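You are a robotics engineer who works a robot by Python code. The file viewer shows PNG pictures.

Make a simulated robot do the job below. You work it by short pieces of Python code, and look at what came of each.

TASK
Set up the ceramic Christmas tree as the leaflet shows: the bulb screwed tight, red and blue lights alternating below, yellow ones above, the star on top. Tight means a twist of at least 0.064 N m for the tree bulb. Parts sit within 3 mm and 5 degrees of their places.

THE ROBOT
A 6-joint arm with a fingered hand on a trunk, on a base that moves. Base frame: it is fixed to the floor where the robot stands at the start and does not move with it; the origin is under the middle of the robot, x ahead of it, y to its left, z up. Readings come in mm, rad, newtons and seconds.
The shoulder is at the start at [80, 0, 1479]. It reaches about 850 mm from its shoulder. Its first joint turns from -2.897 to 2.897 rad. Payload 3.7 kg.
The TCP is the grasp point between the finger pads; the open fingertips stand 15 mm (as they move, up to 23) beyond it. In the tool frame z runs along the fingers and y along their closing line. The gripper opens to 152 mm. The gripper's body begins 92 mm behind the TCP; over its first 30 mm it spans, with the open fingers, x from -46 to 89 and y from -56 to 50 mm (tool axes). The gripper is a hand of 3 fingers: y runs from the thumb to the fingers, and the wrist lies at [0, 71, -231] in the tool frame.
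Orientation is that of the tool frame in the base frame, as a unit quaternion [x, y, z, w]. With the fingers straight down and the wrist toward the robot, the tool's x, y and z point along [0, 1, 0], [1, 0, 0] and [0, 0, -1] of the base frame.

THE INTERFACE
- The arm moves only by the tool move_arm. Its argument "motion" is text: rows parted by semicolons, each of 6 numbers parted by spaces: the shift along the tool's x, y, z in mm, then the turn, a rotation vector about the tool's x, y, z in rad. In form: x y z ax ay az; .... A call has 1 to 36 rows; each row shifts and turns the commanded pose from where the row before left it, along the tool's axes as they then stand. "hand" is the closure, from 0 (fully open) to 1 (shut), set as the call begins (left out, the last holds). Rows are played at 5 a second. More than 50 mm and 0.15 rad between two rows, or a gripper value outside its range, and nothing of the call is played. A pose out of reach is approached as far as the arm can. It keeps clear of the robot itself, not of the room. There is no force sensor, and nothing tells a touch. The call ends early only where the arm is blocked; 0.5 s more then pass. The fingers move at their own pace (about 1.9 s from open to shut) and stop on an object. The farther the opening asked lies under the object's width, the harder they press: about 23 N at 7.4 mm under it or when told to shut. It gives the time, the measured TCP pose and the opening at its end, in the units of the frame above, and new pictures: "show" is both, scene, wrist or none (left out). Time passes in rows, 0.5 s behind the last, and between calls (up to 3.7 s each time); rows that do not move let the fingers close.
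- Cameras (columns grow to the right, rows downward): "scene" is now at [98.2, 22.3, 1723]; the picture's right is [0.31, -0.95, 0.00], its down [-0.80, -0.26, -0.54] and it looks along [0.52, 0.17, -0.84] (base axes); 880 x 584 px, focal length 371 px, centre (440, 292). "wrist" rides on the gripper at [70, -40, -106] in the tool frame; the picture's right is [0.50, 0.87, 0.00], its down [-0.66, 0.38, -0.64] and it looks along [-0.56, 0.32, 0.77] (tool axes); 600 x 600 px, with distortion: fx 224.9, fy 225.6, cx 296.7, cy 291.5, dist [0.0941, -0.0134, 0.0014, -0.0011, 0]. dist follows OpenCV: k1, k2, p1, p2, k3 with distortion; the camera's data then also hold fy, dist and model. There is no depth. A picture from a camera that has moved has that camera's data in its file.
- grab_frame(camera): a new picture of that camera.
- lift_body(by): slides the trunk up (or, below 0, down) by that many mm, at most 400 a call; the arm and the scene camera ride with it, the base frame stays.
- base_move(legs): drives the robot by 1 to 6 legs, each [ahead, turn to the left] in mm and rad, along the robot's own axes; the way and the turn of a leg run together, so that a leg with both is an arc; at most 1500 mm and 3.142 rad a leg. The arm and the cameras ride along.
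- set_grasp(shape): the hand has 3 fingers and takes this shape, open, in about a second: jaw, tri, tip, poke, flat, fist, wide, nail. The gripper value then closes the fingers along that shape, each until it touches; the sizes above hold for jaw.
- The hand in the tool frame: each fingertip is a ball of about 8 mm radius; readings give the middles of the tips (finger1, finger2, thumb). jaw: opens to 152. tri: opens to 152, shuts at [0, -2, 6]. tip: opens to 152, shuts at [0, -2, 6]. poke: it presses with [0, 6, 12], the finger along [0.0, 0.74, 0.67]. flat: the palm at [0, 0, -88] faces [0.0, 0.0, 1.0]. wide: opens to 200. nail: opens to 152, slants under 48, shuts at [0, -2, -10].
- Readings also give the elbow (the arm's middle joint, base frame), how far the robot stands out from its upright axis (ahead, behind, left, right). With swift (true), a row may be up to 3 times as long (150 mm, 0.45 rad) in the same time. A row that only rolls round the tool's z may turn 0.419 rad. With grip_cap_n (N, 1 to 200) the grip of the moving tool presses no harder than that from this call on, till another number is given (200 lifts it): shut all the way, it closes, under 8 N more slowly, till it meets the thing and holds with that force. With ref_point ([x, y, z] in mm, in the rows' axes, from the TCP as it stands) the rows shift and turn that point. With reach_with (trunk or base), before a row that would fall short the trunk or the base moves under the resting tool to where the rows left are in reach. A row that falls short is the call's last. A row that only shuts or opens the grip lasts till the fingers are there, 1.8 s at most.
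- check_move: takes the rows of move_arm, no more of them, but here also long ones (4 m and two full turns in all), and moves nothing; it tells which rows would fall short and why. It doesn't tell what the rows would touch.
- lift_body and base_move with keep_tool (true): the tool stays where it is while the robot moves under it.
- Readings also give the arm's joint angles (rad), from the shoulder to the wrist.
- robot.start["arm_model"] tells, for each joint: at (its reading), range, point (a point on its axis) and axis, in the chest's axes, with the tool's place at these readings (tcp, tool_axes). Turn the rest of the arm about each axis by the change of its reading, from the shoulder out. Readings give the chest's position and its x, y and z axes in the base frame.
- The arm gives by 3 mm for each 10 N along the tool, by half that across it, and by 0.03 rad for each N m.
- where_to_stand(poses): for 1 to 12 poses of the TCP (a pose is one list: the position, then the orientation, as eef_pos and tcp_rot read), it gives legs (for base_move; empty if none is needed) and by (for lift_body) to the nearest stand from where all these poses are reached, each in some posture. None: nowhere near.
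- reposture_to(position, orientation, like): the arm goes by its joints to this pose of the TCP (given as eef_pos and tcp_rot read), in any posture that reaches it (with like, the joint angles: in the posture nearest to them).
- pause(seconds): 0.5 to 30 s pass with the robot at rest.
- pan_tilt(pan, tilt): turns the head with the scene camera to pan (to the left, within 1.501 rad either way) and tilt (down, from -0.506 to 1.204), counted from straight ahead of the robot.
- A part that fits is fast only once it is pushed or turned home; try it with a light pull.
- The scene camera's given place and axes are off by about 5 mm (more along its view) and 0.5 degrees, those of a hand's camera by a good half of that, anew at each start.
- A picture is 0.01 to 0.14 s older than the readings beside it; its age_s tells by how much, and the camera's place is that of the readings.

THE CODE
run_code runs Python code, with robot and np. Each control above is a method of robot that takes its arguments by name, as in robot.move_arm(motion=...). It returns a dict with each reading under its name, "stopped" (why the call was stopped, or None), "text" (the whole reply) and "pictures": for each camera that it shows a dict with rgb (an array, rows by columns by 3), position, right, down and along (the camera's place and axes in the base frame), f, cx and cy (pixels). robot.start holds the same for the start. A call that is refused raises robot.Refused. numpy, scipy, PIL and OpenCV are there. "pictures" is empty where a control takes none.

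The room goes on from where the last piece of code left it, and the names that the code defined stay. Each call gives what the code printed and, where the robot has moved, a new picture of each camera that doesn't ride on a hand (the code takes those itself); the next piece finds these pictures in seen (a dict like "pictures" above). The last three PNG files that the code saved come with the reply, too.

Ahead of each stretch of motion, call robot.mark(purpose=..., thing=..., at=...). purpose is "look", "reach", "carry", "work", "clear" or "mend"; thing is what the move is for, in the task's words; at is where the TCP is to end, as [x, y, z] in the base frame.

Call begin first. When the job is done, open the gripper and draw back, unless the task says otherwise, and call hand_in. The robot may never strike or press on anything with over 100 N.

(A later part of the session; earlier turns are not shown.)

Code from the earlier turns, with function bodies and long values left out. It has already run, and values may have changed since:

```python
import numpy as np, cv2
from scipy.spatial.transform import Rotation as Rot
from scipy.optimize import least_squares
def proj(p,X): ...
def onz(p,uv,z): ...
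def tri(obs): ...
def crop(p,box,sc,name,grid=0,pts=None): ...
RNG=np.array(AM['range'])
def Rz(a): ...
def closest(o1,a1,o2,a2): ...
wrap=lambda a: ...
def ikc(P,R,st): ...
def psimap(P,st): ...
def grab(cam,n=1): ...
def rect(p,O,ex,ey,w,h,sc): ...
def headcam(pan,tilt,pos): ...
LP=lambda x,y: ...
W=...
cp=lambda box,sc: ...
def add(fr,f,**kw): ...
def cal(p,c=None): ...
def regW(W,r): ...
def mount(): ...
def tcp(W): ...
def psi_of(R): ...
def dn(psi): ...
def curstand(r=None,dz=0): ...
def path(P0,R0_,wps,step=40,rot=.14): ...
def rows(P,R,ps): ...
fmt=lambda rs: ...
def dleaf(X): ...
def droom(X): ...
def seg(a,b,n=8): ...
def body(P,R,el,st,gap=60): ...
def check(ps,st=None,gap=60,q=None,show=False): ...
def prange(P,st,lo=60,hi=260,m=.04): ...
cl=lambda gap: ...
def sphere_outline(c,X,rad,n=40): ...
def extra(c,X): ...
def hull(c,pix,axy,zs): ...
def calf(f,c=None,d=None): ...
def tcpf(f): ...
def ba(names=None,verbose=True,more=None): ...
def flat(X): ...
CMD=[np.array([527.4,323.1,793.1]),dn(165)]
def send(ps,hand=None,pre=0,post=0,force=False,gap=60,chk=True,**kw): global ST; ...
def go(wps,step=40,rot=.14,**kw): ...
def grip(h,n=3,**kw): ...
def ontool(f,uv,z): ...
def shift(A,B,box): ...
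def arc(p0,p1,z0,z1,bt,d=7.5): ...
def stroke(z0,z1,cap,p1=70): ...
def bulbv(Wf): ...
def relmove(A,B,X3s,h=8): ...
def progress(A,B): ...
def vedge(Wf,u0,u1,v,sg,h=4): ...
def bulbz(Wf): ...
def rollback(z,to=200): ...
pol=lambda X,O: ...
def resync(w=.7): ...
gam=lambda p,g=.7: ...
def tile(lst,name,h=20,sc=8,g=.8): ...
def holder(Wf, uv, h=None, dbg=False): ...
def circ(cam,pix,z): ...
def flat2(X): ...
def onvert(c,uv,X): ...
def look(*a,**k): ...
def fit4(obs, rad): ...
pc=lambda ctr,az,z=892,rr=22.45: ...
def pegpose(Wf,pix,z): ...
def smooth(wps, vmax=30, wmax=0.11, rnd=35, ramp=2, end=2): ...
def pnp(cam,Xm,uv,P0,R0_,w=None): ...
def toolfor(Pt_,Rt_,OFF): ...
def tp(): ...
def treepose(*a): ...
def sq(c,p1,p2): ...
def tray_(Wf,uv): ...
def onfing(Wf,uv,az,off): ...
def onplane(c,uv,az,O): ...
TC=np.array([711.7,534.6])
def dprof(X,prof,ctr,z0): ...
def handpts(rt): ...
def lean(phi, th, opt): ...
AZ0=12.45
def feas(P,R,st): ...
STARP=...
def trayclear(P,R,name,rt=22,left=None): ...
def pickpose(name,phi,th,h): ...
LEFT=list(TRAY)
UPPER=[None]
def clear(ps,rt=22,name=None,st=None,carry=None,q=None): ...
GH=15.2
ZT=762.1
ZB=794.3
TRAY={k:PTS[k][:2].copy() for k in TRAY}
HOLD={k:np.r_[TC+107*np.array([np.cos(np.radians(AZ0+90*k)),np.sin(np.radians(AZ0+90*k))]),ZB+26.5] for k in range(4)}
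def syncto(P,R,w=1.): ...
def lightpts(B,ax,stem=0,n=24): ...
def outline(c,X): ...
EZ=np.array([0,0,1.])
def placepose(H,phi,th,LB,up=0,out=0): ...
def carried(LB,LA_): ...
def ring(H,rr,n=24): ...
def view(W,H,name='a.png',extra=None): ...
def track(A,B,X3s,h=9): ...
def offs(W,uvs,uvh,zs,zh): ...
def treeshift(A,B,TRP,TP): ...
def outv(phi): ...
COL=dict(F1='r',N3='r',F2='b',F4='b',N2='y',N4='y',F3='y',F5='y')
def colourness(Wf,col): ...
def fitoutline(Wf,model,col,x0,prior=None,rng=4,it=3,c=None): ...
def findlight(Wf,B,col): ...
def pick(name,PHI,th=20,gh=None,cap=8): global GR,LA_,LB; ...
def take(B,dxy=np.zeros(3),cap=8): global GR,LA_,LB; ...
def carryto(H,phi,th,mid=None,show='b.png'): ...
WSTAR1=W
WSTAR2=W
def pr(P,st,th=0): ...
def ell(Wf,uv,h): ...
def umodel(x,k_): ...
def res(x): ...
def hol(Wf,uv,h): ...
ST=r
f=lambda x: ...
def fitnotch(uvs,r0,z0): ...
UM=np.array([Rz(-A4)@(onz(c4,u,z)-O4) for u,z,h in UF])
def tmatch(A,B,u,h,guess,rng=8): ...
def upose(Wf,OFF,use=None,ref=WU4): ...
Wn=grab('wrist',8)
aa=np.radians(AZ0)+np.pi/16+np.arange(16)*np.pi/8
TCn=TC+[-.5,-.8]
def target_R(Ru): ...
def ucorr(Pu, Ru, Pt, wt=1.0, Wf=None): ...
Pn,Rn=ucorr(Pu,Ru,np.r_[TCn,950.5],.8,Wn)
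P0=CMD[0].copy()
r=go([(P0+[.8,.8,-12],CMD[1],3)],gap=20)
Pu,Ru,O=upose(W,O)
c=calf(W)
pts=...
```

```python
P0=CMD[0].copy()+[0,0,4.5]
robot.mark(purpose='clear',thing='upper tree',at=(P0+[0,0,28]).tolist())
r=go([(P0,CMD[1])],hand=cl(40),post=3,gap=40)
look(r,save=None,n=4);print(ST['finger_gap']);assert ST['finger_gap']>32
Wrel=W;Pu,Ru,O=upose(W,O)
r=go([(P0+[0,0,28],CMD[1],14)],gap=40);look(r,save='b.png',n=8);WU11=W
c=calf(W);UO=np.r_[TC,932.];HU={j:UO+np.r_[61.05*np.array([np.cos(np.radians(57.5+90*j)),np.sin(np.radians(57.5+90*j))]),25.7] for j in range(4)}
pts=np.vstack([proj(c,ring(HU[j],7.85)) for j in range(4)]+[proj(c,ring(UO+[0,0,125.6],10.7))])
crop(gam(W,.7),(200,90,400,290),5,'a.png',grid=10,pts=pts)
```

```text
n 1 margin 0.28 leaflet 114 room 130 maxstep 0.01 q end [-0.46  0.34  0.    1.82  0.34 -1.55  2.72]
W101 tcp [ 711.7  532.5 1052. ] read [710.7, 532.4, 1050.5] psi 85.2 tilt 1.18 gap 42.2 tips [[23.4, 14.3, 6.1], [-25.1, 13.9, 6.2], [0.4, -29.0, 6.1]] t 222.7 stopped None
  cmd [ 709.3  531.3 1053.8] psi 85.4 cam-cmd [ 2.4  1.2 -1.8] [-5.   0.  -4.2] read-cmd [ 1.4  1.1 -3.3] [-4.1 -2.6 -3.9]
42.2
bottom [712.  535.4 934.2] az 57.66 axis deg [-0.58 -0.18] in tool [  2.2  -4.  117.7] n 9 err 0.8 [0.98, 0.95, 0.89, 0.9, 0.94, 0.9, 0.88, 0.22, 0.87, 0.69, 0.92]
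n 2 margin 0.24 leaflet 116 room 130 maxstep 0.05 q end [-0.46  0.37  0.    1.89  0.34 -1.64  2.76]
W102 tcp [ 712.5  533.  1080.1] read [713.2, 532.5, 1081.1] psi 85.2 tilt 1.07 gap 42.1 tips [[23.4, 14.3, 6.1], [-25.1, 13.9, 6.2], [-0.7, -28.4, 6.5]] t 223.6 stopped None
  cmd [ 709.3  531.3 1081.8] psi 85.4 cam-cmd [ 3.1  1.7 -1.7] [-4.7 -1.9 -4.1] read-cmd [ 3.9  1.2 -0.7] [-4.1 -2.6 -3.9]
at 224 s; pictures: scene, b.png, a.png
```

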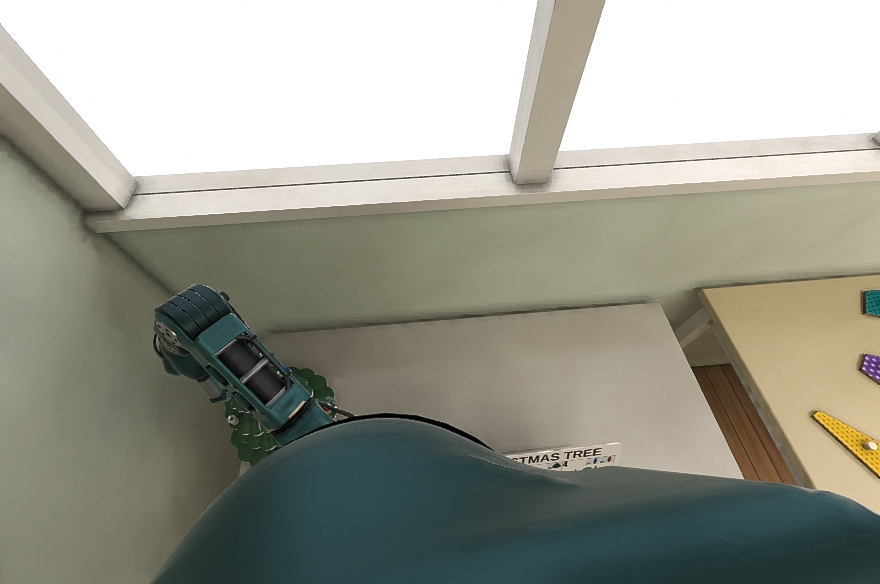

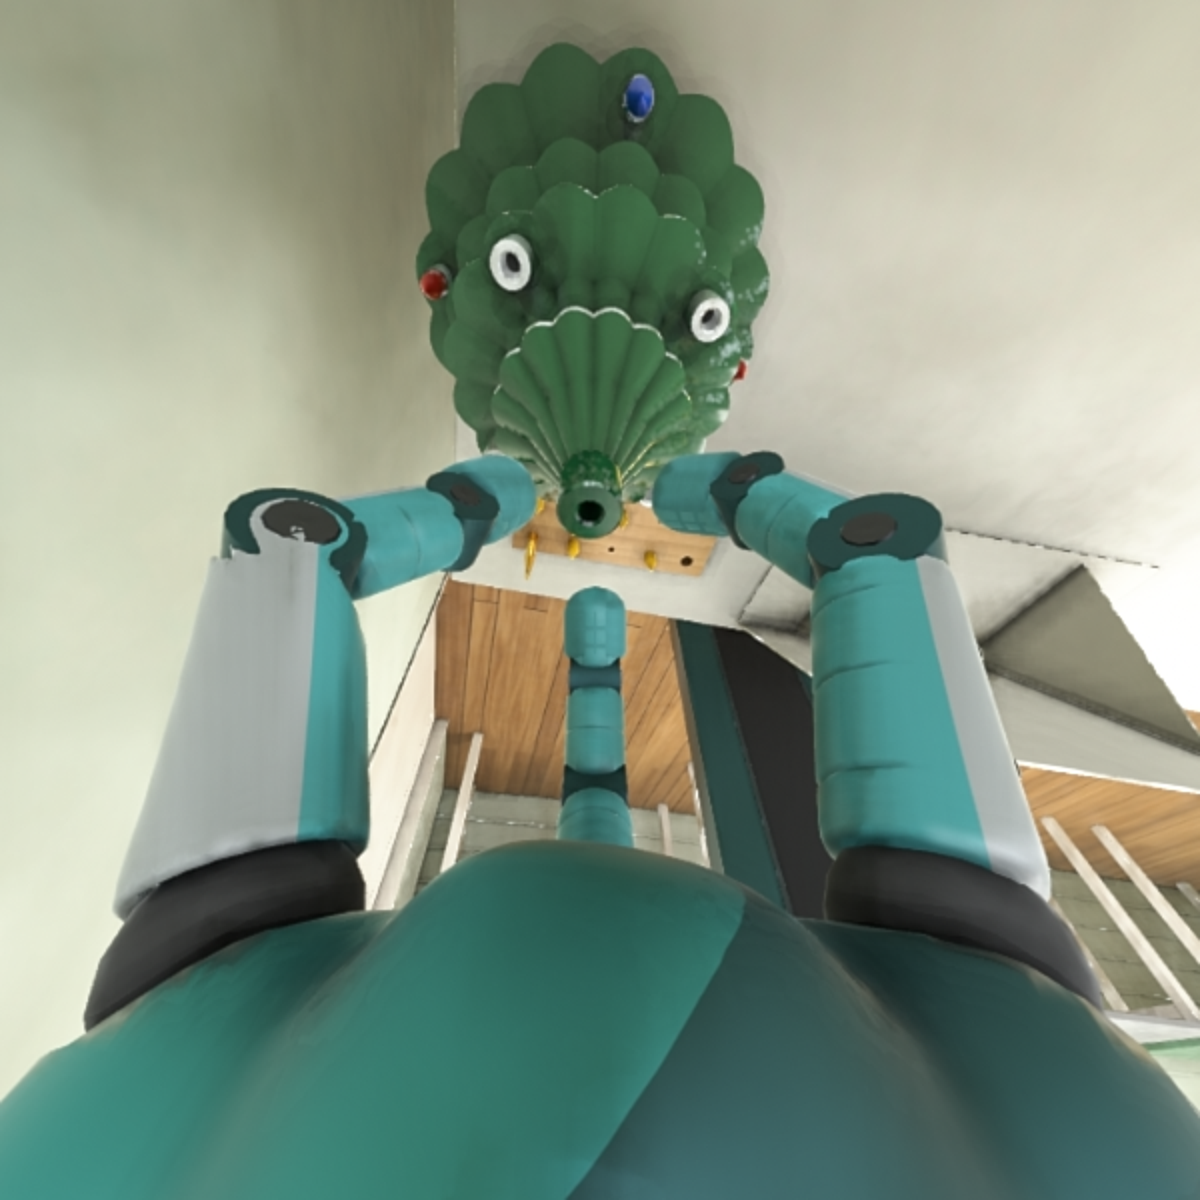

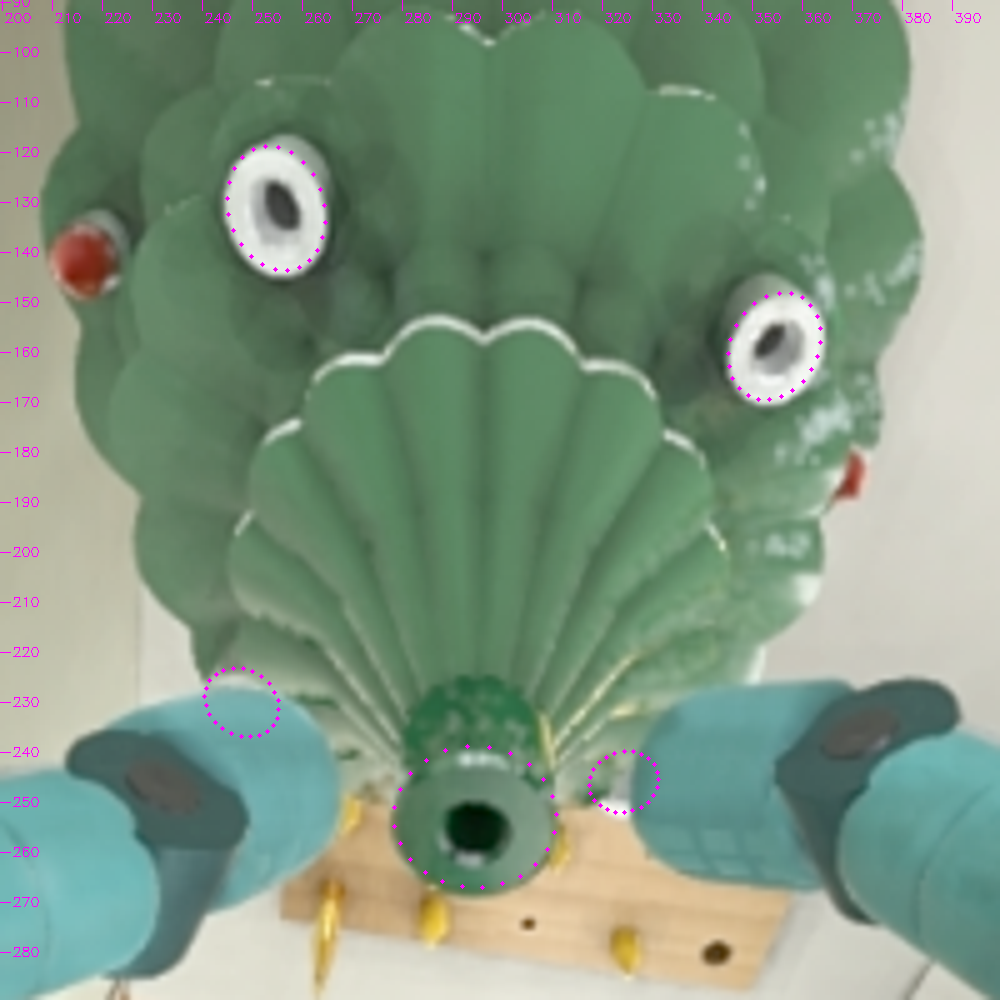

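```python
UO=np.r_[711.8,534.6,933.];HU={j:UO+np.r_[61.05*outv(57.55+90*j)[:2],25.7] for j in range(4)}
UPROF=np.array([[77,0],[77,5],[52,22],[30,50],[44.5,52],[44.5,56],[11,104],[11,126],[0,126]],float)
UPPER[0]=(UPROF,UO[:2],UO[2])
import io,contextlib
def quiet(f,*a,**k):
    with contextlib.redirect_stdout(io.StringIO()): return f(*a,**k)
def pickpose(name,phi,th,h,opt=0):
    R=lean(phi,th,opt);return np.r_[TRAY[name],ZT+h]-R@[0,0,6],R
def placepose(H,phi,th,LB,up=0,out=0,opt=0):
    R=lean(phi,th,opt);return H+[0,0,up]+out*outv(phi)-R@LB,R
def LBfor(th,opt,gh=GH): R=lean(0,th,opt);return np.array([0,0,6])+R.T@[0,0,-gh]
st=curstand()
for j in range(4):
    ph=57.55+90*j
    for opt in(0,120,-120):
        for dph in(0,-20,20):
            row=[]
            for th in(15,20):
                L=LBfor(th,opt);f=[feas(*placepose(HU[j],ph+dph,th,L,u,0,opt),st) for u in(0,40)]
                if all(f):
                    m=[quiet(clear,[placepose(HU[j],ph+dph,th,L,u,0,opt) for u in(0,10,20)],rt=rt)['upper'] for rt in(12.5,20)]
                    row.append((th,float(min(f[0][0][0],f[1][0][0])),f[0][0][1][2],f[1][0][2],f[1][0][3],np.round(m,1).tolist()))
            if row: print(j,opt,dph,'psi',round((ph+dph+opt)%360),row)
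```

```text
0 0 -20 psi 38 [(15, 0.25, -2.7, 200, 79, [-6.5, -8.7]), (20, 0.24, -2.7, 224, 74, [-5.0, -7.5])]
0 0 20 psi 78 [(15, 0.17, 2.8, 199, 78, [-6.5, -8.7]), (20, 0.16, 2.8, 225, 77, [-5.0, -7.5])]
1 0 0 psi 148 [(15, 0.16, 1.8, 161, 83, [1.6, 0.7]), (20, 0.16, 1.9, 168, 77, [2.6, 1.0])]
1 0 -20 psi 128 [(15, 0.29, 2.1, 160, 89, [-6.5, -8.7]), (20, 0.27, 2.2, 171, 82, [-5.0, -7.5])]
1 0 20 psi 168 [(15, 0.02, 1.5, 163, 89, [-6.5, -8.7]), (20, 0.03, 1.5, 164, 85, [-5.0, -7.5])]
1 -120 0 psi 28 [(15, 0.49, -2.3, 155, 135, [1.6, 0.7]), (20, 0.48, -2.3, 163, 126, [2.6, 1.0])]
1 -120 -20 psi 8 [(15, 0.3, -2.0, 186, 104, [-3.2, -6.4]), (20, 0.29, -2.0, 200, 87, [-1.8, -5.4])]
1 -120 20 psi 48 [(15, 0.29, -2.6, 131, 145, [-6.5, -8.7]), (20, 0.32, -2.6, 134, 140, [-5.0, -7.5])]
2 120 0 psi 358 [(15, 0.42, -1.8, 112, 245, [1.6, 0.7]), (20, 0.49, -1.7, 116, 249, [2.6, 1.0])]
2 120 -20 psi 338 [(15, 0.17, -1.5, 113, 236, [-6.5, -8.7]), (20, 0.22, -1.5, 114, 244, [-5.0, -7.5])]
2 120 20 psi 18 [(15, 0.47, -2.2, 115, 220, [-3.2, -6.4]), (20, 0.44, -2.1, 122, 224, [-1.8, -5.4])]
2 -120 0 psi 118 [(15, 0.49, 1.9, 105, 219, [1.6, 0.7]), (20, 0.49, 1.9, 114, 227, [2.6, 1.0])]
2 -120 -20 psi 98 [(15, 0.46, 2.3, 113, 208, [-3.2, -6.4]), (20, 0.43, 2.3, 122, 219, [-1.8, -5.4])]
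2 -120 20 psi 138 [(15, 0.25, 1.6, 96, 215, [-6.5, -8.7]), (20, 0.3, 1.5, 100, 223, [-5.0, -7.5])]
3 0 0 psi 328 [(15, 0.11, -1.7, 144, 116, [1.6, 0.7]), (20, 0.11, -1.8, 144, 108, [2.6, 1.0])]
3 0 20 psi 348 [(15, 0.24, -2.1, 142, 109, [-6.5, -8.7]), (20, 0.23, -2.1, 147, 98, [-5.0, -7.5])]
3 120 0 psi 88 [(15, 0.53, 2.4, 108, 71, [1.6, 0.7]), (20, 0.53, 2.4, 110, 68, [2.6, 1.0])]
3 120 -20 psi 68 [(15, 0.2, 2.7, 96, 76, [-6.5, -8.7]), (20, 0.23, 2.7, 95, 75, [-5.0, -7.5])]
3 120 20 psi 108 [(15, 0.34, 2.1, 133, 78, [-3.2, -6.4]), (20, 0.33, 2.1, 141, 66, [-1.8, -5.4])]
at 224 s; pictures: none, as the robot has not moved
```

```python
ph=57.55;out=[]
for lam in(-60,-40,-20,0,20,40,60):
    for th in(20,26):
        for dph in(-9,-6,-3,0,3,6,9):
            opt=dph-lam;L=LBfor(th,opt);f=[feas(*placepose(HU[0],ph+lam,th,L,u,0,opt),st) for u in(0,40)]
            if all(f):
                mg=float(min(f[0][0][0],f[1][0][0]))
                if mg>.03:
                    m=[quiet(clear,[placepose(HU[0],ph+lam,th,L,u,0,opt) for u in(0,5,10,15,20)],rt=rt)['upper'] for rt in(12.5,18)]
                    out.append((lam,th,dph,mg,f[0][0][1][2],f[1][0][3],np.round(m,1).tolist()))
for o in out: print(o)
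print(RNG)
```

```text
(-60, 26, 9, 0.05, 2.9, 71, [-2.3, -3.6])
(-20, 20, -9, 0.05, -3.0, 69, [-0.9, -2.0])
(0, 20, -9, 0.06, -2.9, 71, [-0.6, -1.9])
(0, 26, -9, 0.06, -2.9, 68, [0.9, -0.7])
(20, 20, -9, 0.08, -2.9, 78, [-1.0, -2.1])
(20, 26, -9, 0.1, -2.8, 75, [0.6, -1.0])
(20, 26, -6, 0.04, -2.9, 74, [1.5, 0.2])
(40, 20, -9, 0.09, -2.8, 89, [-1.9, -3.0])
(40, 20, -6, 0.04, -2.9, 88, [-0.9, -1.8])
(40, 26, -9, 0.12, -2.8, 89, [-0.4, -2.0])
(40, 26, -6, 0.06, -2.9, 87, [0.5, -0.8])
(60, 20, -9, 0.11, -2.8, 103, [-3.3, -4.2])
(60, 20, -6, 0.06, -2.9, 102, [-2.3, -3.0])
(60, 26, -9, 0.13, -2.8, 98, [-2.3, -3.6])
(60, 26, -6, 0.08, -2.8, 98, [-1.3, -2.4])
[[-2.862  2.862]
 [-1.152  2.164]
 [ 0.     0.   ]
 [ 0.035  2.566]
 [-2.862  2.862]
 [-2.007  0.96 ]
 [-3.002  3.002]]
at 224 s; pictures: none, as the robot has not moved
```

```python
ang=np.radians(np.arange(0,360,1.5));rs=40.8+3.6*np.abs(np.cos(8*(ang-np.radians(57.55))))**.8
RIM=np.vstack([np.c_[UO[0]+rs*f_*np.cos(ang),UO[1]+rs*f_*np.sin(ang),UO[2]+z_+0*ang] for f_,z_ in[(1,51),(1,54.5)]+[(1-.75*t,54.5+50*t) for t in np.linspace(.04,1,25)]]+[ring(UO+[0,0,z_],10.8) for z_ in(108,114,120,126)])
from scipy.spatial import cKDTree
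KR=cKDTree(RIM)
def handpts2(rt):
    S=handpts(rt);A=[S]
    for i in range(0,54,6): 
        b=S[i:i+6];A.append((b[1:]+b[:-1])/2)
    return np.vstack(A)
def rimclear(ps,rt):
    S=handpts2(rt);return round(float(min((KR.query(P+S[:,:3]@R.T)[0]-S[:,3]).min() for P,R in ps)),1)
out=[]
for base in(0,120,-120):
  for lam in range(-100,101,20):
    for th in(0,8,14,20,23):
        if th==0 and lam: continue
        for dph in(-12,-9,-6,0,6,9,12):
            opt=base+dph-lam;L=LBfor(th,opt);f=[feas(*placepose(HU[0],ph+lam,th,L,u,0,opt),st) for u in(0,30)]
            if all(f):
                mg=float(min(f[0][0][0],f[1][0][0]))
                if mg>.035:
                    pp=[placepose(HU[0],ph+lam,th,L,u,0,opt) for u in(0,5,10,15,20)]
                    out.append((rimclear(pp,12.5),rimclear(pp,18),base,lam,th,dph,mg,f[0][0][1],f[1][0][3]))
for o in sorted(out,key=lambda o:-o[0]-o[1])[:25]: print(o)
print('ref',[rimclear([placepose(HU[1],147.55,20,LBfor(20,0),u) for u in(0,5,10,15,20)],rt) for rt in(12.5,18,20)])
print([o for o in sorted(out,key=lambda o:-o[0]-o[1]) if o[2]][:6])
```

```text
(1.6, -0.1, 0, 20, 23, -6, 0.04, [-0.2, -1.2, -2.9], 79)
(1.1, -0.8, 0, 40, 23, -6, 0.06, [-0.4, -1.2, -2.9], 90)
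(0.7, -1.2, 0, 20, 23, -9, 0.09, [-0.3, -1.2, -2.9], 80)
(0.5, -1.1, 0, 0, 23, -9, 0.07, [-0.1, -1.2, -2.9], 74)
(0.2, -1.4, 0, 40, 20, -6, 0.05, [-0.3, -1.2, -2.9], 90)
(-0.0, -1.4, 0, -20, 23, -9, 0.04, [0.0, -1.2, -3.0], 74)
(0.3, -1.9, 0, 40, 23, -9, 0.12, [-0.4, -1.2, -2.8], 91)
(-0.3, -1.8, 0, 0, 20, -9, 0.07, [-0.1, -1.2, -2.9], 75)
(-0.2, -1.9, 0, 20, 20, -9, 0.09, [-0.3, -1.2, -2.9], 81)
(-0.2, -2.0, 0, 60, 23, -6, 0.08, [-0.5, -1.2, -2.9], 104)
(-0.1, -2.3, 0, -20, 23, 12, 0.07, [0.3, -1.2, 2.9], 75)
(-0.1, -2.3, 0, 20, 23, -12, 0.15, [-0.3, -1.2, -2.8], 81)
(-0.3, -2.2, 0, 0, 23, 12, 0.04, [0.1, -1.2, 2.9], 75)
(-0.7, -1.9, 0, -20, 20, -9, 0.05, [-0.0, -1.2, -3.0], 74)
(-0.4, -2.2, 0, 0, 23, -12, 0.12, [-0.2, -1.2, -2.9], 75)
(-0.5, -2.8, 0, -40, 23, 12, 0.09, [0.4, -1.2, 2.9], 75)
(-0.7, -2.6, 0, 40, 20, -9, 0.11, [-0.4, -1.2, -2.8], 91)
(-0.5, -2.8, 0, 40, 23, -12, 0.18, [-0.5, -1.2, -2.8], 92)
(-1.9, -1.4, 120, 0, 0, 0, 0.09, [0.6, -1.8, 1.0], 78)
(-1.1, -2.5, 0, -20, 23, -12, 0.09, [-0.0, -1.2, -2.9], 74)
(-1.0, -2.6, 0, 60, 20, -6, 0.07, [-0.4, -1.2, -2.9], 103)
(-1.9, -2.0, 120, 80, 8, 0, 0.11, [0.5, -1.7, 1.0], 90)
(-1.1, -3.0, 0, -20, 20, 12, 0.06, [0.3, -1.2, 2.9], 74)
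(-1.1, -3.0, 0, 20, 20, -12, 0.14, [-0.3, -1.2, -2.8], 82)
(-1.1, -3.1, 0, -60, 23, 9, 0.05, [0.5, -1.2, 2.9], 76)
ref [2.9, 1.7, 1.3]
[(-1.9, -1.4, 120, 0, 0, 0, 0.09, [0.6, -1.8, 1.0], 78), (-1.9, -2.0, 120, 80, 8, 0, 0.11, [0.5, -1.7, 1.0], 90), (-2.3, -2.7, 120, 100, 23, 6, 0.08, [0.2, -1.8, 1.1], 83), (-2.3, -2.7, -120, -100, 23, -6, 0.05, [-0.2, -1.8, -1.1], 102), (-2.4, -2.8, 120, 100, 20, 6, 0.07, [0.3, -1.8, 1.1], 85), (-2.4, -2.8, -120, -100, 20, -6, 0.04, [-0.2, -1.8, -1.0], 109)]
at 224 s; pictures: none, as the robot has not moved
```

```python
print(STARP.round())
PLAN={3:(327.55,20,120),1:(147.55,20,0),2:(237.55,20,120),0:(57.55+22,23.5,-6.5-22)}
for opt,th in((0,20),(120,20),(-28.5,23.5)):
    print('opt',opt)
    for nm in LEFT:
        row=[]
        for psi in range(0,360,10):
            pp=[pickpose(nm,psi-opt,th,GH+u,opt) for u in(0,15,30)]
            f=[feas(*p_,st) for p_ in pp]
            if all(f) and min(x[0][0] for x in f)>.12:
                m=quiet(clear,pp,rt=23,name=nm,q=ikc(*pp[0],st)[0][0]);mm=min(m.values())
                if mm>4: row.append((psi,round(mm)))
        print('  ',nm,row)
```

```text
[[483. 502. 770.]
 [483. 502. 780.]
 [483. 502. 795.]
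 [483. 502. 810.]
 [483. 502. 823.]
 [497. 506. 804.]
 [510. 509. 804.]
 [470. 499. 804.]
 [456. 495. 804.]
 [500. 506. 772.]
 [467. 498. 772.]
 [493. 505. 785.]
 [474. 500. 785.]]
opt 0
   N2 [(0, 40), (10, 34), (20, 28), (30, 20), (40, 11), (50, 4), (100, 15), (110, 15), (120, 22), (130, 31), (140, 29), (150, 25), (160, 22), (170, 22), (180, 23), (190, 27), (200, 32), (210, 35), (220, 39), (230, 42), (240, 44), (250, 40), (260, 37), (270, 33), (280, 29), (290, 25), (300, 22), (310, 22), (320, 23), (330, 27), (340, 32), (350, 37)]
   N4 [(50, 4), (160, 7), (260, 5), (270, 10), (280, 15), (290, 15), (300, 9), (310, 5)]
   F3 [(110, 9), (120, 7), (130, 12), (140, 7), (160, 5), (170, 13), (180, 22), (190, 29), (200, 28), (210, 20), (220, 11), (230, 4), (250, 8), (260, 17), (270, 20), (280, 19), (290, 19), (300, 20), (310, 23), (320, 26), (330, 25), (340, 22), (350, 13)]
   F5 [(130, 7), (140, 8), (150, 4), (250, 7), (260, 8), (270, 4)]
opt 120
   N2 [(0, 44), (10, 40), (20, 37), (30, 34), (40, 32), (50, 30), (70, 28), (80, 29), (90, 31), (100, 34), (110, 38), (120, 39), (130, 32), (140, 25), (150, 19), (160, 11), (190, 8), (330, 35), (340, 39), (350, 42)]
   N4 [(20, 5), (30, 10), (40, 16), (50, 18), (60, 14), (80, 6)]
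   F3 [(10, 8), (20, 16), (30, 23), (40, 24), (50, 24), (70, 25), (80, 8), (310, 27), (320, 25), (330, 19), (340, 11)]
   F5 [(10, 7), (20, 8), (30, 4)]
opt -28.5
   N2 [(0, 37), (10, 31), (20, 24), (30, 14), (40, 6), (60, 4), (70, 13), (80, 21), (120, 27), (130, 38), (140, 34), (150, 31), (160, 29), (170, 29), (180, 30), (190, 32), (200, 35), (210, 37), (220, 40), (230, 44), (240, 43), (250, 39), (260, 35), (270, 30), (280, 25), (290, 20), (300, 17), (310, 16), (320, 17), (330, 21), (340, 27), (350, 34)]
   N4 [(160, 11), (170, 9), (180, 5), (250, 5), (260, 9), (270, 13), (280, 13), (290, 14), (300, 8)]
   F3 [(110, 6), (120, 10), (130, 10), (160, 9), (170, 18), (180, 26), (190, 31), (200, 24), (210, 14), (220, 6), (240, 4), (250, 13), (260, 19), (270, 15), (280, 12), (290, 12), (300, 12), (310, 14), (320, 18), (330, 17), (340, 11), (350, 6)]
   F5 [(120, 4), (130, 7), (140, 8), (150, 5)]
at 224 s; pictures: none, as the robot has not moved
```

```python
def pick(name,PHI,th=20,gh=None,opt=0):
    gh=gh or GH;B=np.r_[TRAY[name],ZT];d=findlight(W,B,COL[name]);P,R=tcp(W)
    syncto(P-d,R,.85)
    Pg,Rg=pickpose(name,PHI,th,gh,opt)
    robot.mark(purpose='reach',thing='yellow light',at=Pg.tolist())
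    ps=path(*CMD,[(Pg+[0,0,12],Rg,18),(Pg,Rg,6)]);m=clear(ps,rt=22,name=name);assert min(m.values())>2
    r=send(ps,gap=28);look(r,save=None,n=5);d=findlight(W,B,COL[name]);P,R=tcp(W)
    err=B+d+[0,0,gh]-(P+R@[0,0,6]);print('centre error',err.round(1))
    crop(gam(W,.9),(245,215,350,320),7,'a.png',grid=10,pts=outline(calf(W),lightpts(B+d,EZ)))
    return err,B+d
def hoverlook(name):
    B=np.r_[TRAY[name],ZT];d=findlight(W,B,COL[name])
    crop(gam(W,.9),(215,175,375,320),6,'a.png',grid=10,pts=outline(calf(W),lightpts(B+d,EZ)))
resync(.8)
name='N2';j=3;phi,th,opt=PLAN[j];PHI=100-opt
Ph,Rh=pickpose(name,PHI,th,GH+30,opt)
wps=[(np.array([672,490,1076.]),lean(-20,3,108)),(np.array([600,425,965.]),lean(-20,10,113)),(Ph+[10,8,40],lean(PHI,19,opt)),(Ph,Rh)]
ps2=smooth(wps,vmax=38,wmax=.12,rnd=30,ramp=2,end=2)
m=clear(ps2,rt=27,name=name);q=check(ps2,gap=35,show=True)
```

```text
{'tree': 58.6, 'tray': 45.7, 'placed': 94.8, 'upper': 7.1}
[ 704.  524. 1080.] 86 [-0.45  0.35  0.    1.92  0.35 -1.65  2.76] 0.25 [ 577.  271. 1169.] 115
[ 688.  507. 1077.] 87 [-0.45  0.29  0.    2.01  0.38 -1.67  2.76] 0.24 [ 566.  255. 1161.] 106
[ 667.  486. 1065.] 88 [-0.44  0.19  0.    2.08  0.42 -1.66  2.75] 0.26 [ 550.  230. 1150.] 99
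[ 649.  469. 1040.] 90 [-0.43  0.1   0.    2.1   0.46 -1.6   2.71] 0.29 [ 531.  203. 1142.] 100
[ 631.  453. 1014.] 91 [-0.42  0.    0.    2.1   0.5  -1.52  2.66] 0.34 [ 513.  178. 1137.] 109
[614. 438. 987.] 92 [-0.41 -0.08  0.    2.08  0.54 -1.44  2.59] 0.41 [ 496.  154. 1135.] 122
[597. 423. 960.] 93 [-0.4  -0.16  0.    2.04  0.6  -1.36  2.51] 0.49 [ 480.  133. 1136.] 121
[579. 411. 932.] 95 [-0.39 -0.22  0.    1.97  0.67 -1.28  2.41] 0.59 [ 467.  117. 1137.] 107
[561. 399. 904.] 96 [-0.37 -0.26  0.    1.89  0.75 -1.22  2.3 ] 0.68 [ 456.  105. 1140.] 85
[543. 387. 876.] 97 [-0.36 -0.3   0.    1.79  0.84 -1.16  2.17] 0.78 [ 448.   98. 1142.] 57
[528. 377. 846.] 98 [-0.34 -0.31  0.    1.67  0.93 -1.11  2.03] 0.84 [ 445.   95. 1142.] 29
[521. 371. 824.] 99 [-0.34 -0.3   0.    1.57  0.98 -1.07  1.94] 0.85 [ 446.   97. 1142.] 10
[518. 369. 813.] 98 [-0.34 -0.29  0.    1.51  1.   -1.05  1.89] 0.86 [ 448.   99. 1141.] 2
n 13 margin 0.24 leaflet 2 room 136 maxstep 0.14 q end [-0.34 -0.29  0.    1.51  1.   -1.05  1.89]
at 224 s; pictures: none, as the robot has not moved
```

```python
for opt,th in((0,20),(120,20),(-28.5,23.5)):
    print('opt',opt)
    for nm in LEFT:
        row=[]
        for psi in range(0,360,10):
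            pp=[pickpose(nm,psi-opt,th,GH+u,opt) for u in(0,30)]
            f=[feas(*p_,st) for p_ in pp]
            if all(f) and min(x[0][0] for x in f)>.12 and min(x[0][2] for x in f)>28:
                m=quiet(clear,pp,rt=23,name=nm,q=ikc(*pp[0],st)[0][0]);mm=min(m.values())
                if mm>5: row.append((psi,round(mm),f[0][0][1][2],min(x[0][2] for x in f)))
        print('  ',nm,row)
```

```text
opt 0
   N2 [(0, 40, -1.6, 62), (10, 34, -1.8, 79), (20, 28, -2.0, 81), (30, 20, -2.1, 82), (40, 11, -2.3, 84), (100, 15, 2.8, 91), (110, 15, 2.6, 92), (120, 22, 2.4, 92), (130, 31, 2.3, 93), (140, 29, 2.1, 93), (150, 25, 1.9, 93), (160, 22, 1.7, 92), (170, 22, 1.6, 92), (180, 23, 1.4, 91), (190, 27, 1.3, 91), (200, 32, 1.1, 90), (210, 35, 0.9, 89), (220, 39, 0.8, 88), (230, 42, 0.6, 85), (240, 44, 0.4, 78), (250, 40, 0.2, 71), (260, 37, 0.1, 65), (270, 33, -0.1, 62), (280, 29, -0.3, 60), (290, 25, -0.5, 57), (300, 22, -0.6, 41), (310, 22, -0.8, 30), (340, 32, -1.3, 33), (350, 37, -1.5, 46)]
   N4 [(160, 7, 1.8, 123), (260, 5, 0.2, 119), (270, 10, -0.0, 118), (280, 15, -0.2, 118), (290, 15, -0.4, 117), (300, 9, -0.5, 117)]
   F3 [(110, 9, 2.5, 101), (120, 7, 2.3, 101), (130, 12, 2.1, 101), (140, 7, 2.0, 101), (160, 5, 1.6, 99), (170, 13, 1.5, 98), (180, 22, 1.3, 97), (190, 29, 1.1, 96), (200, 28, 1.0, 95), (210, 20, 0.8, 94), (220, 11, 0.6, 92), (250, 8, 0.1, 89), (260, 17, -0.0, 88), (270, 20, -0.2, 87), (280, 19, -0.4, 87), (290, 19, -0.6, 86), (300, 20, -0.7, 83), (310, 23, -0.9, 77), (320, 26, -1.1, 77), (330, 25, -1.2, 83), (340, 22, -1.4, 88), (350, 13, -1.5, 88)]
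   F5 [(130, 8, 2.2, 142), (140, 8, 2.0, 141), (250, 7, 0.2, 126), (260, 8, 0.1, 126), (270, 5, -0.1, 125)]
opt 120
   N2 [(10, 40, -0.8, 29), (20, 37, -0.9, 39), (30, 34, -1.0, 54), (40, 32, -1.1, 48), (50, 30, -1.4, 36), (150, 19, 1.4, 43), (160, 11, 1.3, 59), (190, 8, 1.0, 102), (330, 35, -0.4, 48), (340, 39, -0.5, 34)]
   N4 [(20, 5, -0.9, 120), (30, 10, -1.1, 110), (40, 16, -1.2, 98), (50, 18, -1.4, 86), (60, 14, -1.9, 73), (80, 6, 2.4, 53)]
   F3 [(10, 8, -0.9, 88), (20, 16, -1.1, 85), (30, 23, -1.2, 72), (40, 24, -1.5, 56), (50, 24, -2.1, 40), (310, 27, -0.3, 112), (320, 25, -0.4, 98), (330, 19, -0.5, 87), (340, 11, -0.6, 79)]
   F5 [(10, 7, -0.9, 127), (20, 8, -1.0, 121), (30, 5, -1.2, 108)]
opt -28.5
   N2 [(0, 37, -1.7, 80), (10, 31, -1.8, 96), (20, 24, -2.0, 101), (30, 14, -2.1, 104), (40, 6, -2.2, 106), (70, 13, -2.7, 108), (80, 21, -2.8, 108), (120, 27, 2.7, 103), (130, 38, 2.5, 101), (140, 34, 2.2, 98), (150, 31, 2.0, 95), (160, 29, 1.7, 90), (170, 29, 1.5, 85), (180, 30, 1.3, 80), (190, 32, 1.1, 75), (200, 35, 0.9, 71), (210, 37, 0.7, 66), (220, 40, 0.5, 62), (230, 44, 0.3, 59), (240, 43, 0.1, 54), (250, 39, -0.1, 51), (260, 35, -0.2, 51), (270, 30, -0.4, 53), (280, 25, -0.6, 57), (290, 20, -0.7, 50), (300, 17, -0.9, 40), (310, 16, -1.0, 36), (320, 17, -1.2, 36), (330, 21, -1.3, 41), (340, 27, -1.4, 51), (350, 34, -1.6, 65)]
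   N4 [(150, 6, 2.1, 124), (160, 12, 1.8, 120), (170, 9, 1.6, 116), (250, 5, 0.1, 99), (260, 9, -0.1, 101), (270, 13, -0.3, 104), (280, 13, -0.4, 108), (290, 16, -0.6, 112), (300, 9, -0.7, 115)]
   F3 [(110, 6, 2.7, 108), (120, 10, 2.5, 104), (130, 10, 2.3, 100), (160, 9, 1.6, 88), (170, 18, 1.4, 83), (180, 26, 1.2, 79), (190, 31, 1.0, 75), (200, 24, 0.8, 71), (210, 14, 0.6, 69), (220, 6, 0.4, 67), (250, 13, -0.1, 68), (260, 19, -0.3, 71), (270, 15, -0.5, 74), (280, 12, -0.6, 78), (290, 12, -0.8, 83), (300, 12, -0.9, 87), (310, 14, -1.1, 86), (320, 18, -1.2, 91), (330, 17, -1.4, 100), (340, 11, -1.5, 109), (350, 6, -1.6, 111)]
   F5 [(130, 7, 2.3, 132), (140, 8, 2.1, 128), (150, 5, 1.9, 125)]
at 224 s; pictures: none, as the robot has not moved
```

```python
PLAN={1:(147.55,20,0),3:(327.55,20,0),2:(237.55,20,120),0:(57.55+22,23.5,-6.5-22)}
name='F5';j=1;phi,th,opt=PLAN[j];PHI=137
Ph,Rh=pickpose(name,PHI,th,GH+30,opt)
wps=[(np.array([660,525,1080.]),lean(100,5,0)),(np.array([585,518,975.]),lean(120,14,0)),(Ph+[4,0,60],lean(PHI-1,20,0)),(Ph,Rh)]
ps2=smooth(wps,vmax=38,wmax=.12,rnd=28,ramp=2,end=2)
m=clear(ps2[:5],rt=28,name=name);m2=clear(ps2[5:],rt=23,name=name);q=check(ps2,gap=35)
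assert min(m.values())>4 and min(m2.values())>4
robot.mark(purpose='reach',thing='yellow light',at=Ph.tolist())
r=send(ps2,hand=cl(28),gap=35);look(r,save='b.png',n=5);hoverlook(name);WSTAR3=W
```

```text
{'tree': 84.5, 'tray': 99.0, 'placed': 99.0, 'upper': 8.9}
{'tree': 26.7, 'tray': 8.6, 'placed': 30.8, 'upper': 26.5}
n 13 margin 0.26 leaflet 116 room 103 maxstep 0.17 q end [-0.99  0.31  0.    0.96  0.31 -1.07  2.12]
n 13 margin 0.26 leaflet 116 room 103 maxstep 0.17 q end [-0.99  0.31  0.    0.96  0.31 -1.07  2.12]
W103 tcp [527.4 515.1 812.3] read [528.7, 515.8, 810.9] psi 136.8 tilt 19.74 gap 29.0 tips [[18.9, 11.4, 6.1], [-18.9, 11.1, 5.2], [-0.2, -22.2, 5.9]] t 226.8 stopped None
  cmd [529.3 516.4 812.9] psi 137.0 cam-cmd [-2.  -1.3 -0.6] [ 3.   3.5 -4.1] read-cmd [-0.6 -0.6 -2. ] [ 3.5  3.9 -2. ]
light off [-1.41 -0.61] 0.28 52
at 227 s; pictures: scene, b.png, a.png
```

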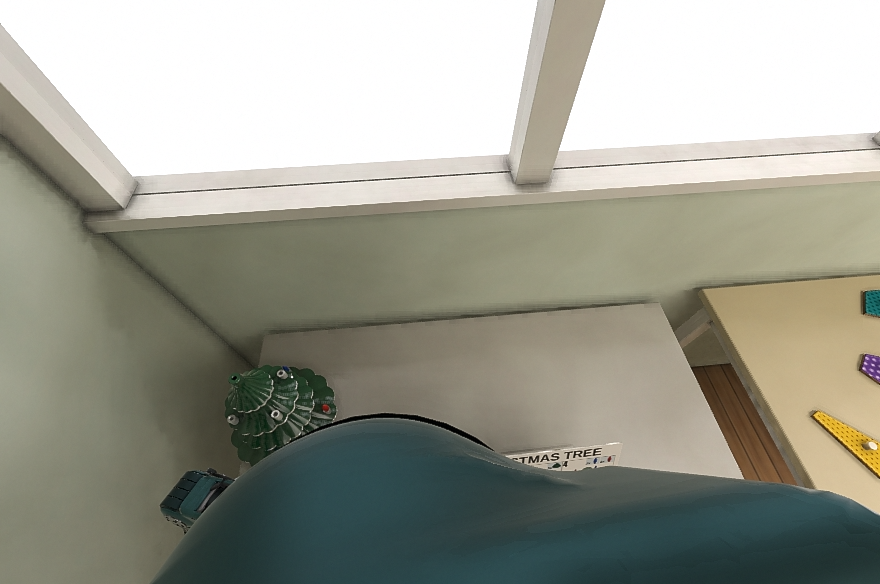

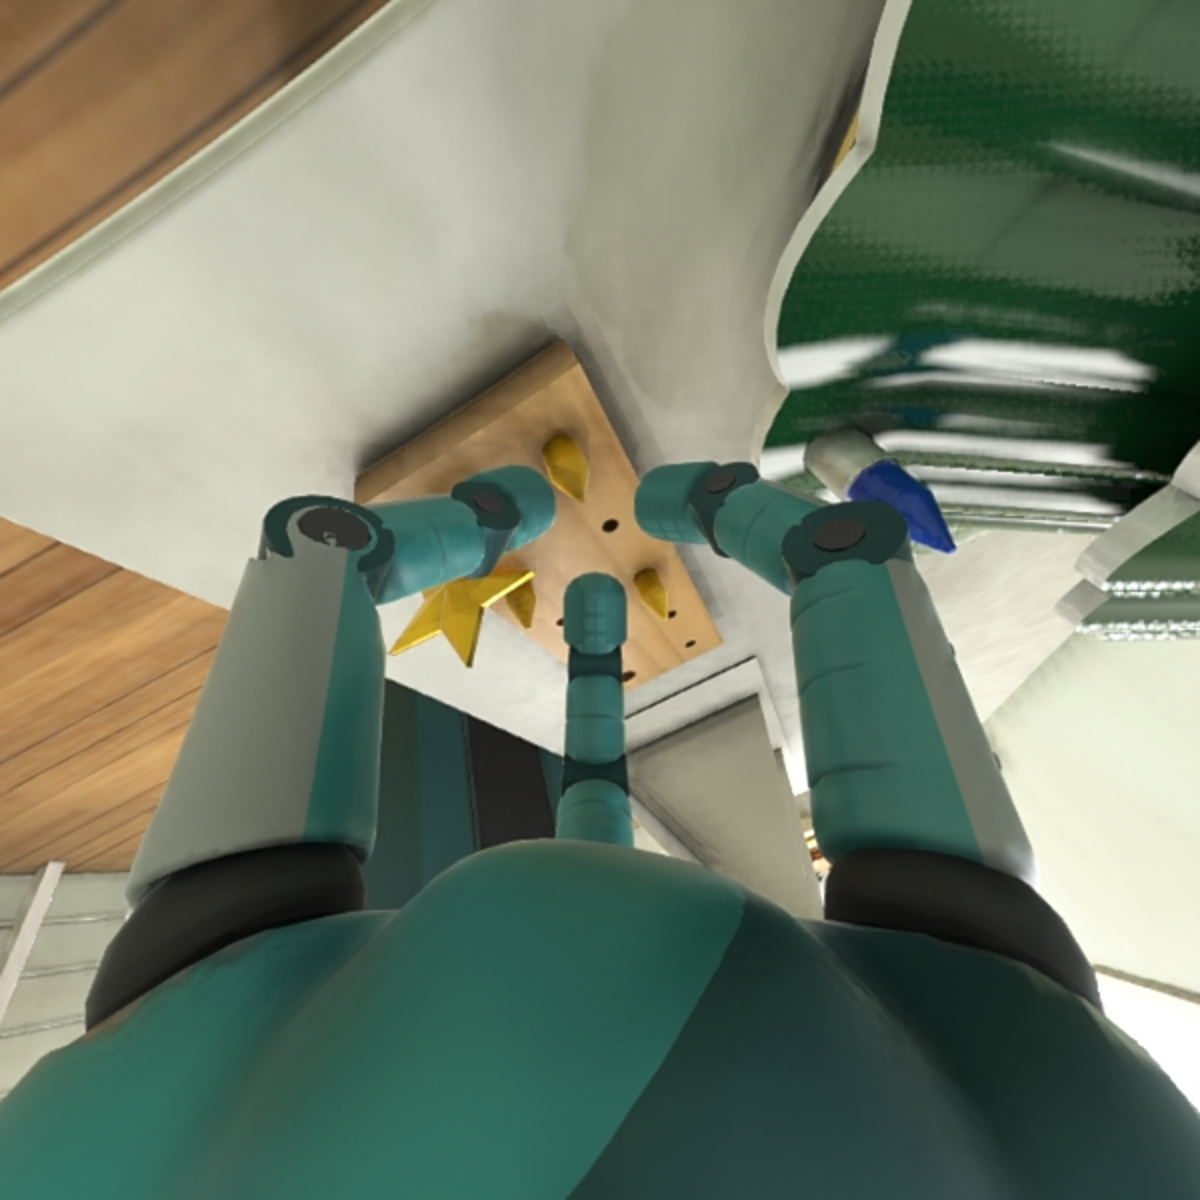

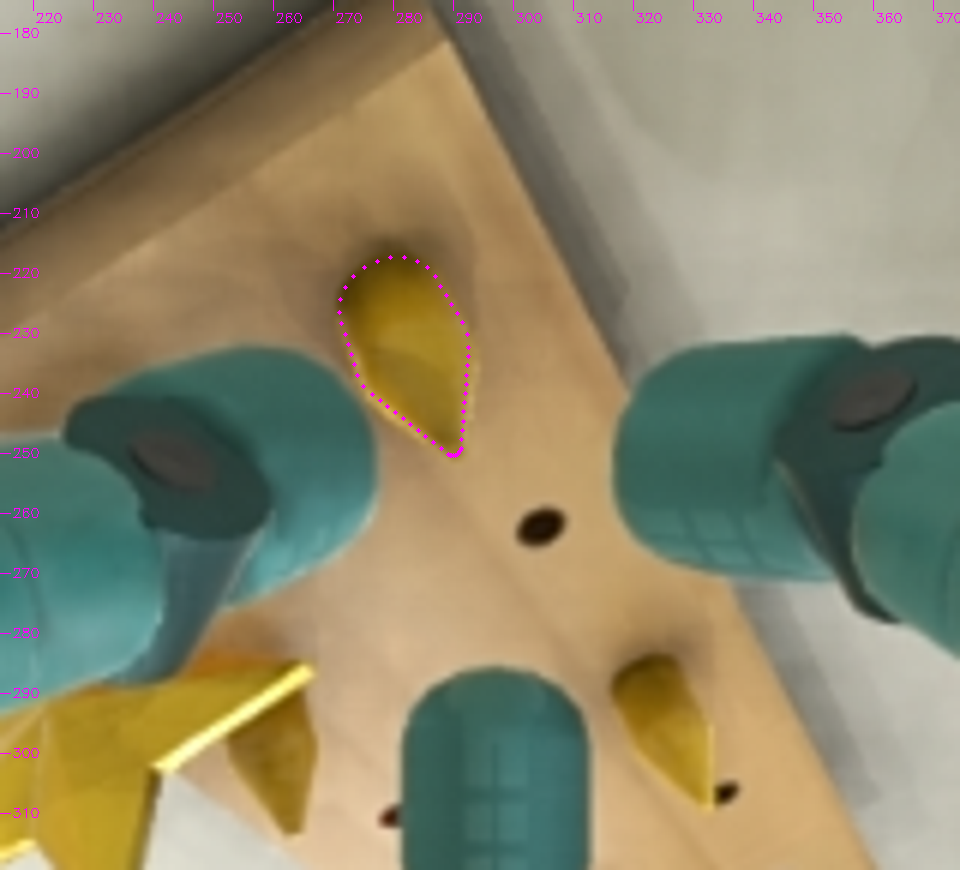

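```python
c=calf(W);print(proj(c,STARP[[4,6,8]]).round(1))
tipX=tri([(c,(265.8,286.6)),(calf(WSTAR1),(290.5,2.5)),(calf(WSTAR2),(331.5,2.5))]) if False else None
uvp=proj(c,STARP[[6]]);assert np.linalg.norm(np.ravel(uvp)-[265.8,286.6])<9
err,B=pick(name,PHI);WSTAR4=W;crop(W,(100,150,500,450),2.5,'b.png',grid=20)
```

```text
[[236.6 326.2]
 [269.6 280.3]
 [197.5 322. ]]
light off [-1.41 -0.61] 0.28 52
{'tree': 13.0, 'tray': 9.3, 'placed': 31.9, 'upper': 82.1}
n 3 margin 0.67 leaflet 149 room 103 maxstep 0.14 q end [-0.99  0.39  0.    0.7   0.35 -0.9   2.05]
W104 tcp [529.3 516.2 781.9] read [528.7, 514.7, 782.1] psi 137.4 tilt 20.17 gap 29.0 tips [[18.9, 11.4, 6.1], [-18.9, 11.1, 5.2], [-0.2, -22.2, 5.9]] t 227.7 stopped None
  cmd [529.3 516.4 782.9] psi 137.0 cam-cmd [-0.  -0.2 -1. ] [-5.8  1.5  5.5] read-cmd [-0.6 -1.7 -0.8] [-7.1  0.8  6.9]
light off [-0.82  3.74] 0.27 60
centre error [-0.8  4.   1. ]
at 228 s; pictures: scene, a.png, b.png
```

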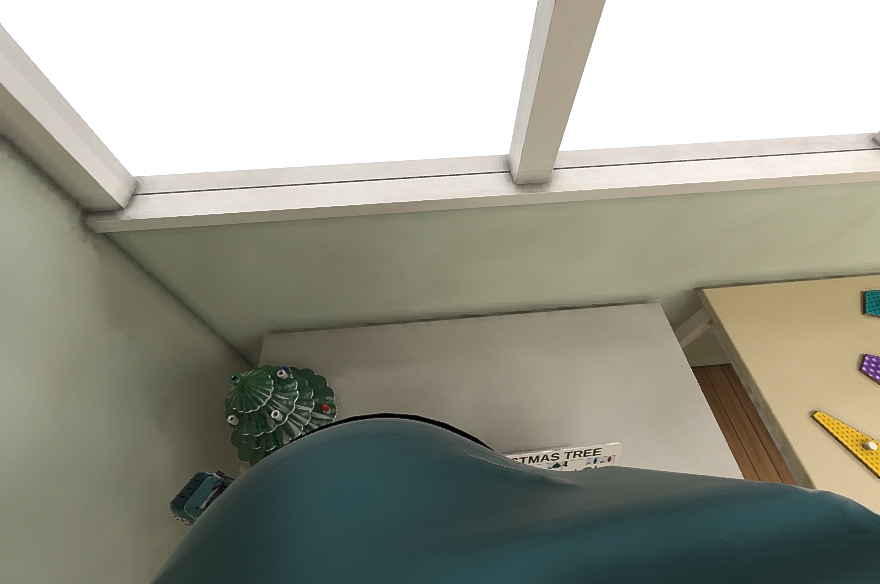

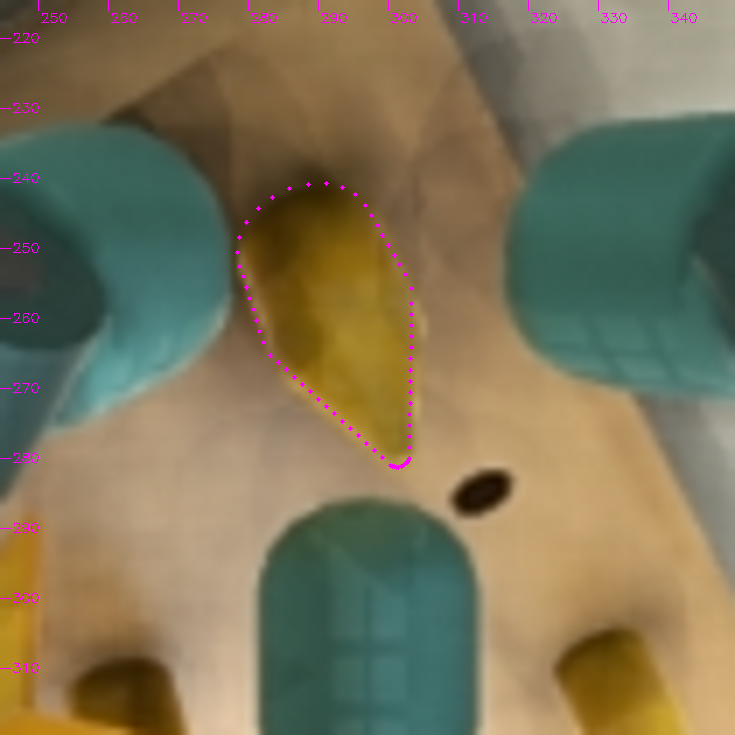

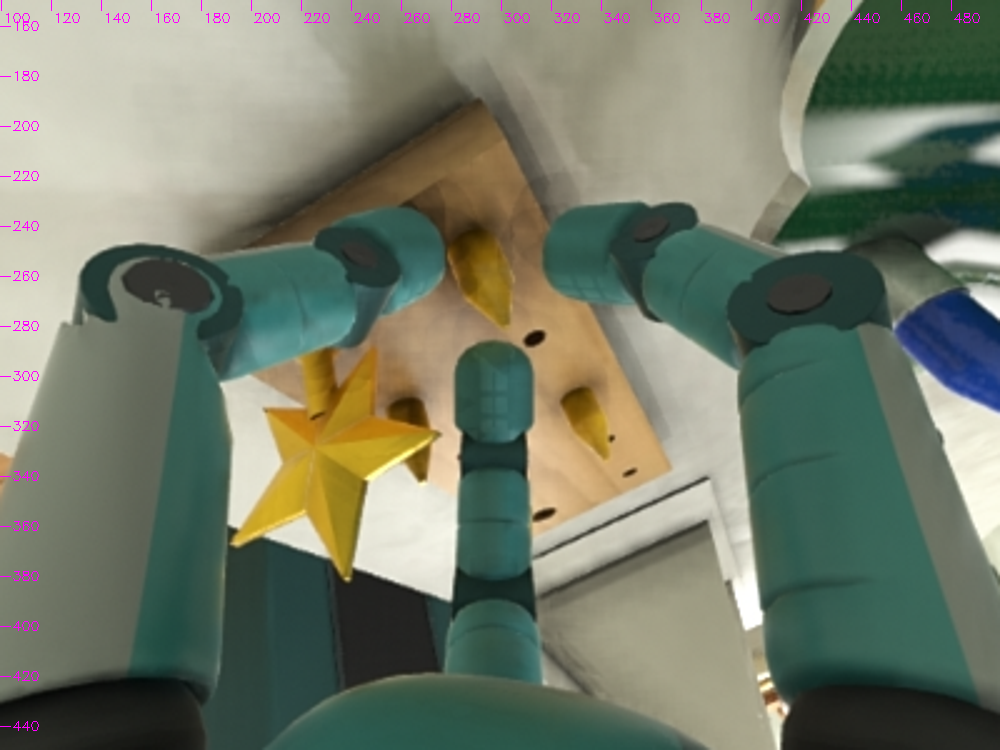

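```python
c=calf(W);hs=['F4','F2','F1','N3']
print({h:np.ravel(proj(c,np.r_[TRAY[h],ZT])).round(1) for h in hs})
def blob(Wf,uv,h=7):
    g=Wf['rgb'].astype(float).mean(2);u,v=int(round(uv[0])),int(round(uv[1]));a=g[v-h:v+h+1,u-h:u+h+1];w=np.clip((np.median(a)*.75-a),0,None);yy,xx=np.mgrid[-h:h+1,-h:h+1]
    return np.array([u+(w*xx).sum()/w.sum(),v+(w*yy).sum()/w.sum()])
for uv in((313,285),(351,338.5),(317,355)): print(uv,blob(W,uv).round(1),onz(c,blob(W,uv),ZT).round(1))
print(TRAY)
for nm in('F3','N4','F5'): print(nm,findlight(W,np.r_[TRAY[nm],ZT],COL[nm]))
print('tree blue',findlight(W,HOLD[2],COL['F4']))
print('before');
for nm in('F3','F5'): print(nm,findlight(WSTAR3,np.r_[TRAY[nm],ZT],COL[nm]))
print('tree blue',findlight(WSTAR3,HOLD[2],COL['F4']))
```

```text
{'F4': array([315.2, 287.5]), 'F2': array([343.5, 328. ]), 'F1': array([352.5, 340.7]), 'N3': array([287.1, 334.2])}
(313, 285) [312.4 285.8] [540.3 474.2 762.1]
(351, 338.5) [351.5 338.6] [574.2 345.4 762.1]
(317, 355) [315.2 355.1] [525.  336.9 762.1]
{'N2': array([516.504, 369.845]), 'N3': array([505.177, 414.148]), 'N4': array([493.944, 458.66 ]), 'F1': array([575.684, 337.849]), 'F2': array([564.544, 381.858]), 'F3': array([553.402, 426.237]), 'F4': array([542.204, 470.863]), 'F5': array([530.847, 514.99 ])}
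light off [-1.09  5.36] 0.48 58
F3 [-1.089  5.356  0.   ]
light off [0.02 4.26] 0.53 49
N4 [0.024 4.26  0.   ]
light off [-0.82  3.74] 0.27 60
F5 [-0.818  3.741  0.   ]
light off [-2.15  4.  ] 0.41 125
tree blue [-2.152  3.997  0.   ]
before
light off [-1.42 -0.85] 0.26 52
F3 [-1.417 -0.852  0.   ]
light off [-1.41 -0.61] 0.28 52
F5 [-1.412 -0.615  0.   ]
light off [ 2.16 -3.06] 0.48 71
tree blue [ 2.165 -3.056  0.   ]
at 228 s; pictures: none, as the robot has not moved
```

```python
def relpose(Wf,names,holes=(),extra=()):
    c=calf(Wf);X=[];uv=[]
    for nm in names:
        B=np.r_[TRAY[nm],ZT];d=quiet(findlight,Wf,B,COL[nm]);X.append(B+[0,0,12]);uv.append(np.ravel(proj(c,B+d+[0,0,12])))
    for nm in holes:
        B=np.r_[TRAY[nm],ZT];X.append(B);uv.append(blob(Wf,np.ravel(proj(c,B))+[-2,-2]*0 if False else np.ravel(proj(c,B))))
    for B,col in extra:
        d=quiet(findlight,Wf,B,col);X.append(B+[0,0,12]);uv.append(np.ravel(proj(c,B+d+[0,0,12])))
    X=np.array(X);uv=np.array(uv);P,R=tcp(Wf)
    f=lambda x:np.r_[np.ravel(proj(c,(X-P-x[:3])@Rot.from_rotvec(x[3:]).as_matrix()+P)-uv)/.5,x[:3]/2.,x[3:]/.005]
    s_=least_squares(f,np.zeros(6),loss='soft_l1');print('true-read',s_.x[:3].round(1),(s_.x[3:]*1e3).round(1),(s_.fun[:-6]*.5).round(1))
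    return P+s_.x[:3],Rot.from_rotvec(s_.x[3:]).as_matrix()@R
Pt,Rt=relpose(W,('F3','N4','F5'),('F4','F1'),[(HOLD[2],COL['F4'])]);print(Pt,pickpose(name,PHI,20,GH)[0]-Pt)
Pt3,Rt3=relpose(WSTAR3,('F3','F5'),('F4',),[(HOLD[2],COL['F4'])]);print(Pt3)
```

```text
true-read [ 0.7 -2.6  0.7] [-5.2  1.3 -0.6] [ 0.   0.2 -0.6  0.1  0.1  0.3  0.8 -1.2  0.   0.2 -0.1 -0.2]
[530.07  513.51  782.688] [-0.723  2.88   0.251]
true-read [ 1.6 -1.5 -2.8] [-4.2 -0.4  1.4] [ 0.4  0.5 -0.  -0.1  0.1 -0.1 -0.2 -0.1]
[528.947 513.56  809.571]
at 228 s; pictures: none, as the robot has not moved
```

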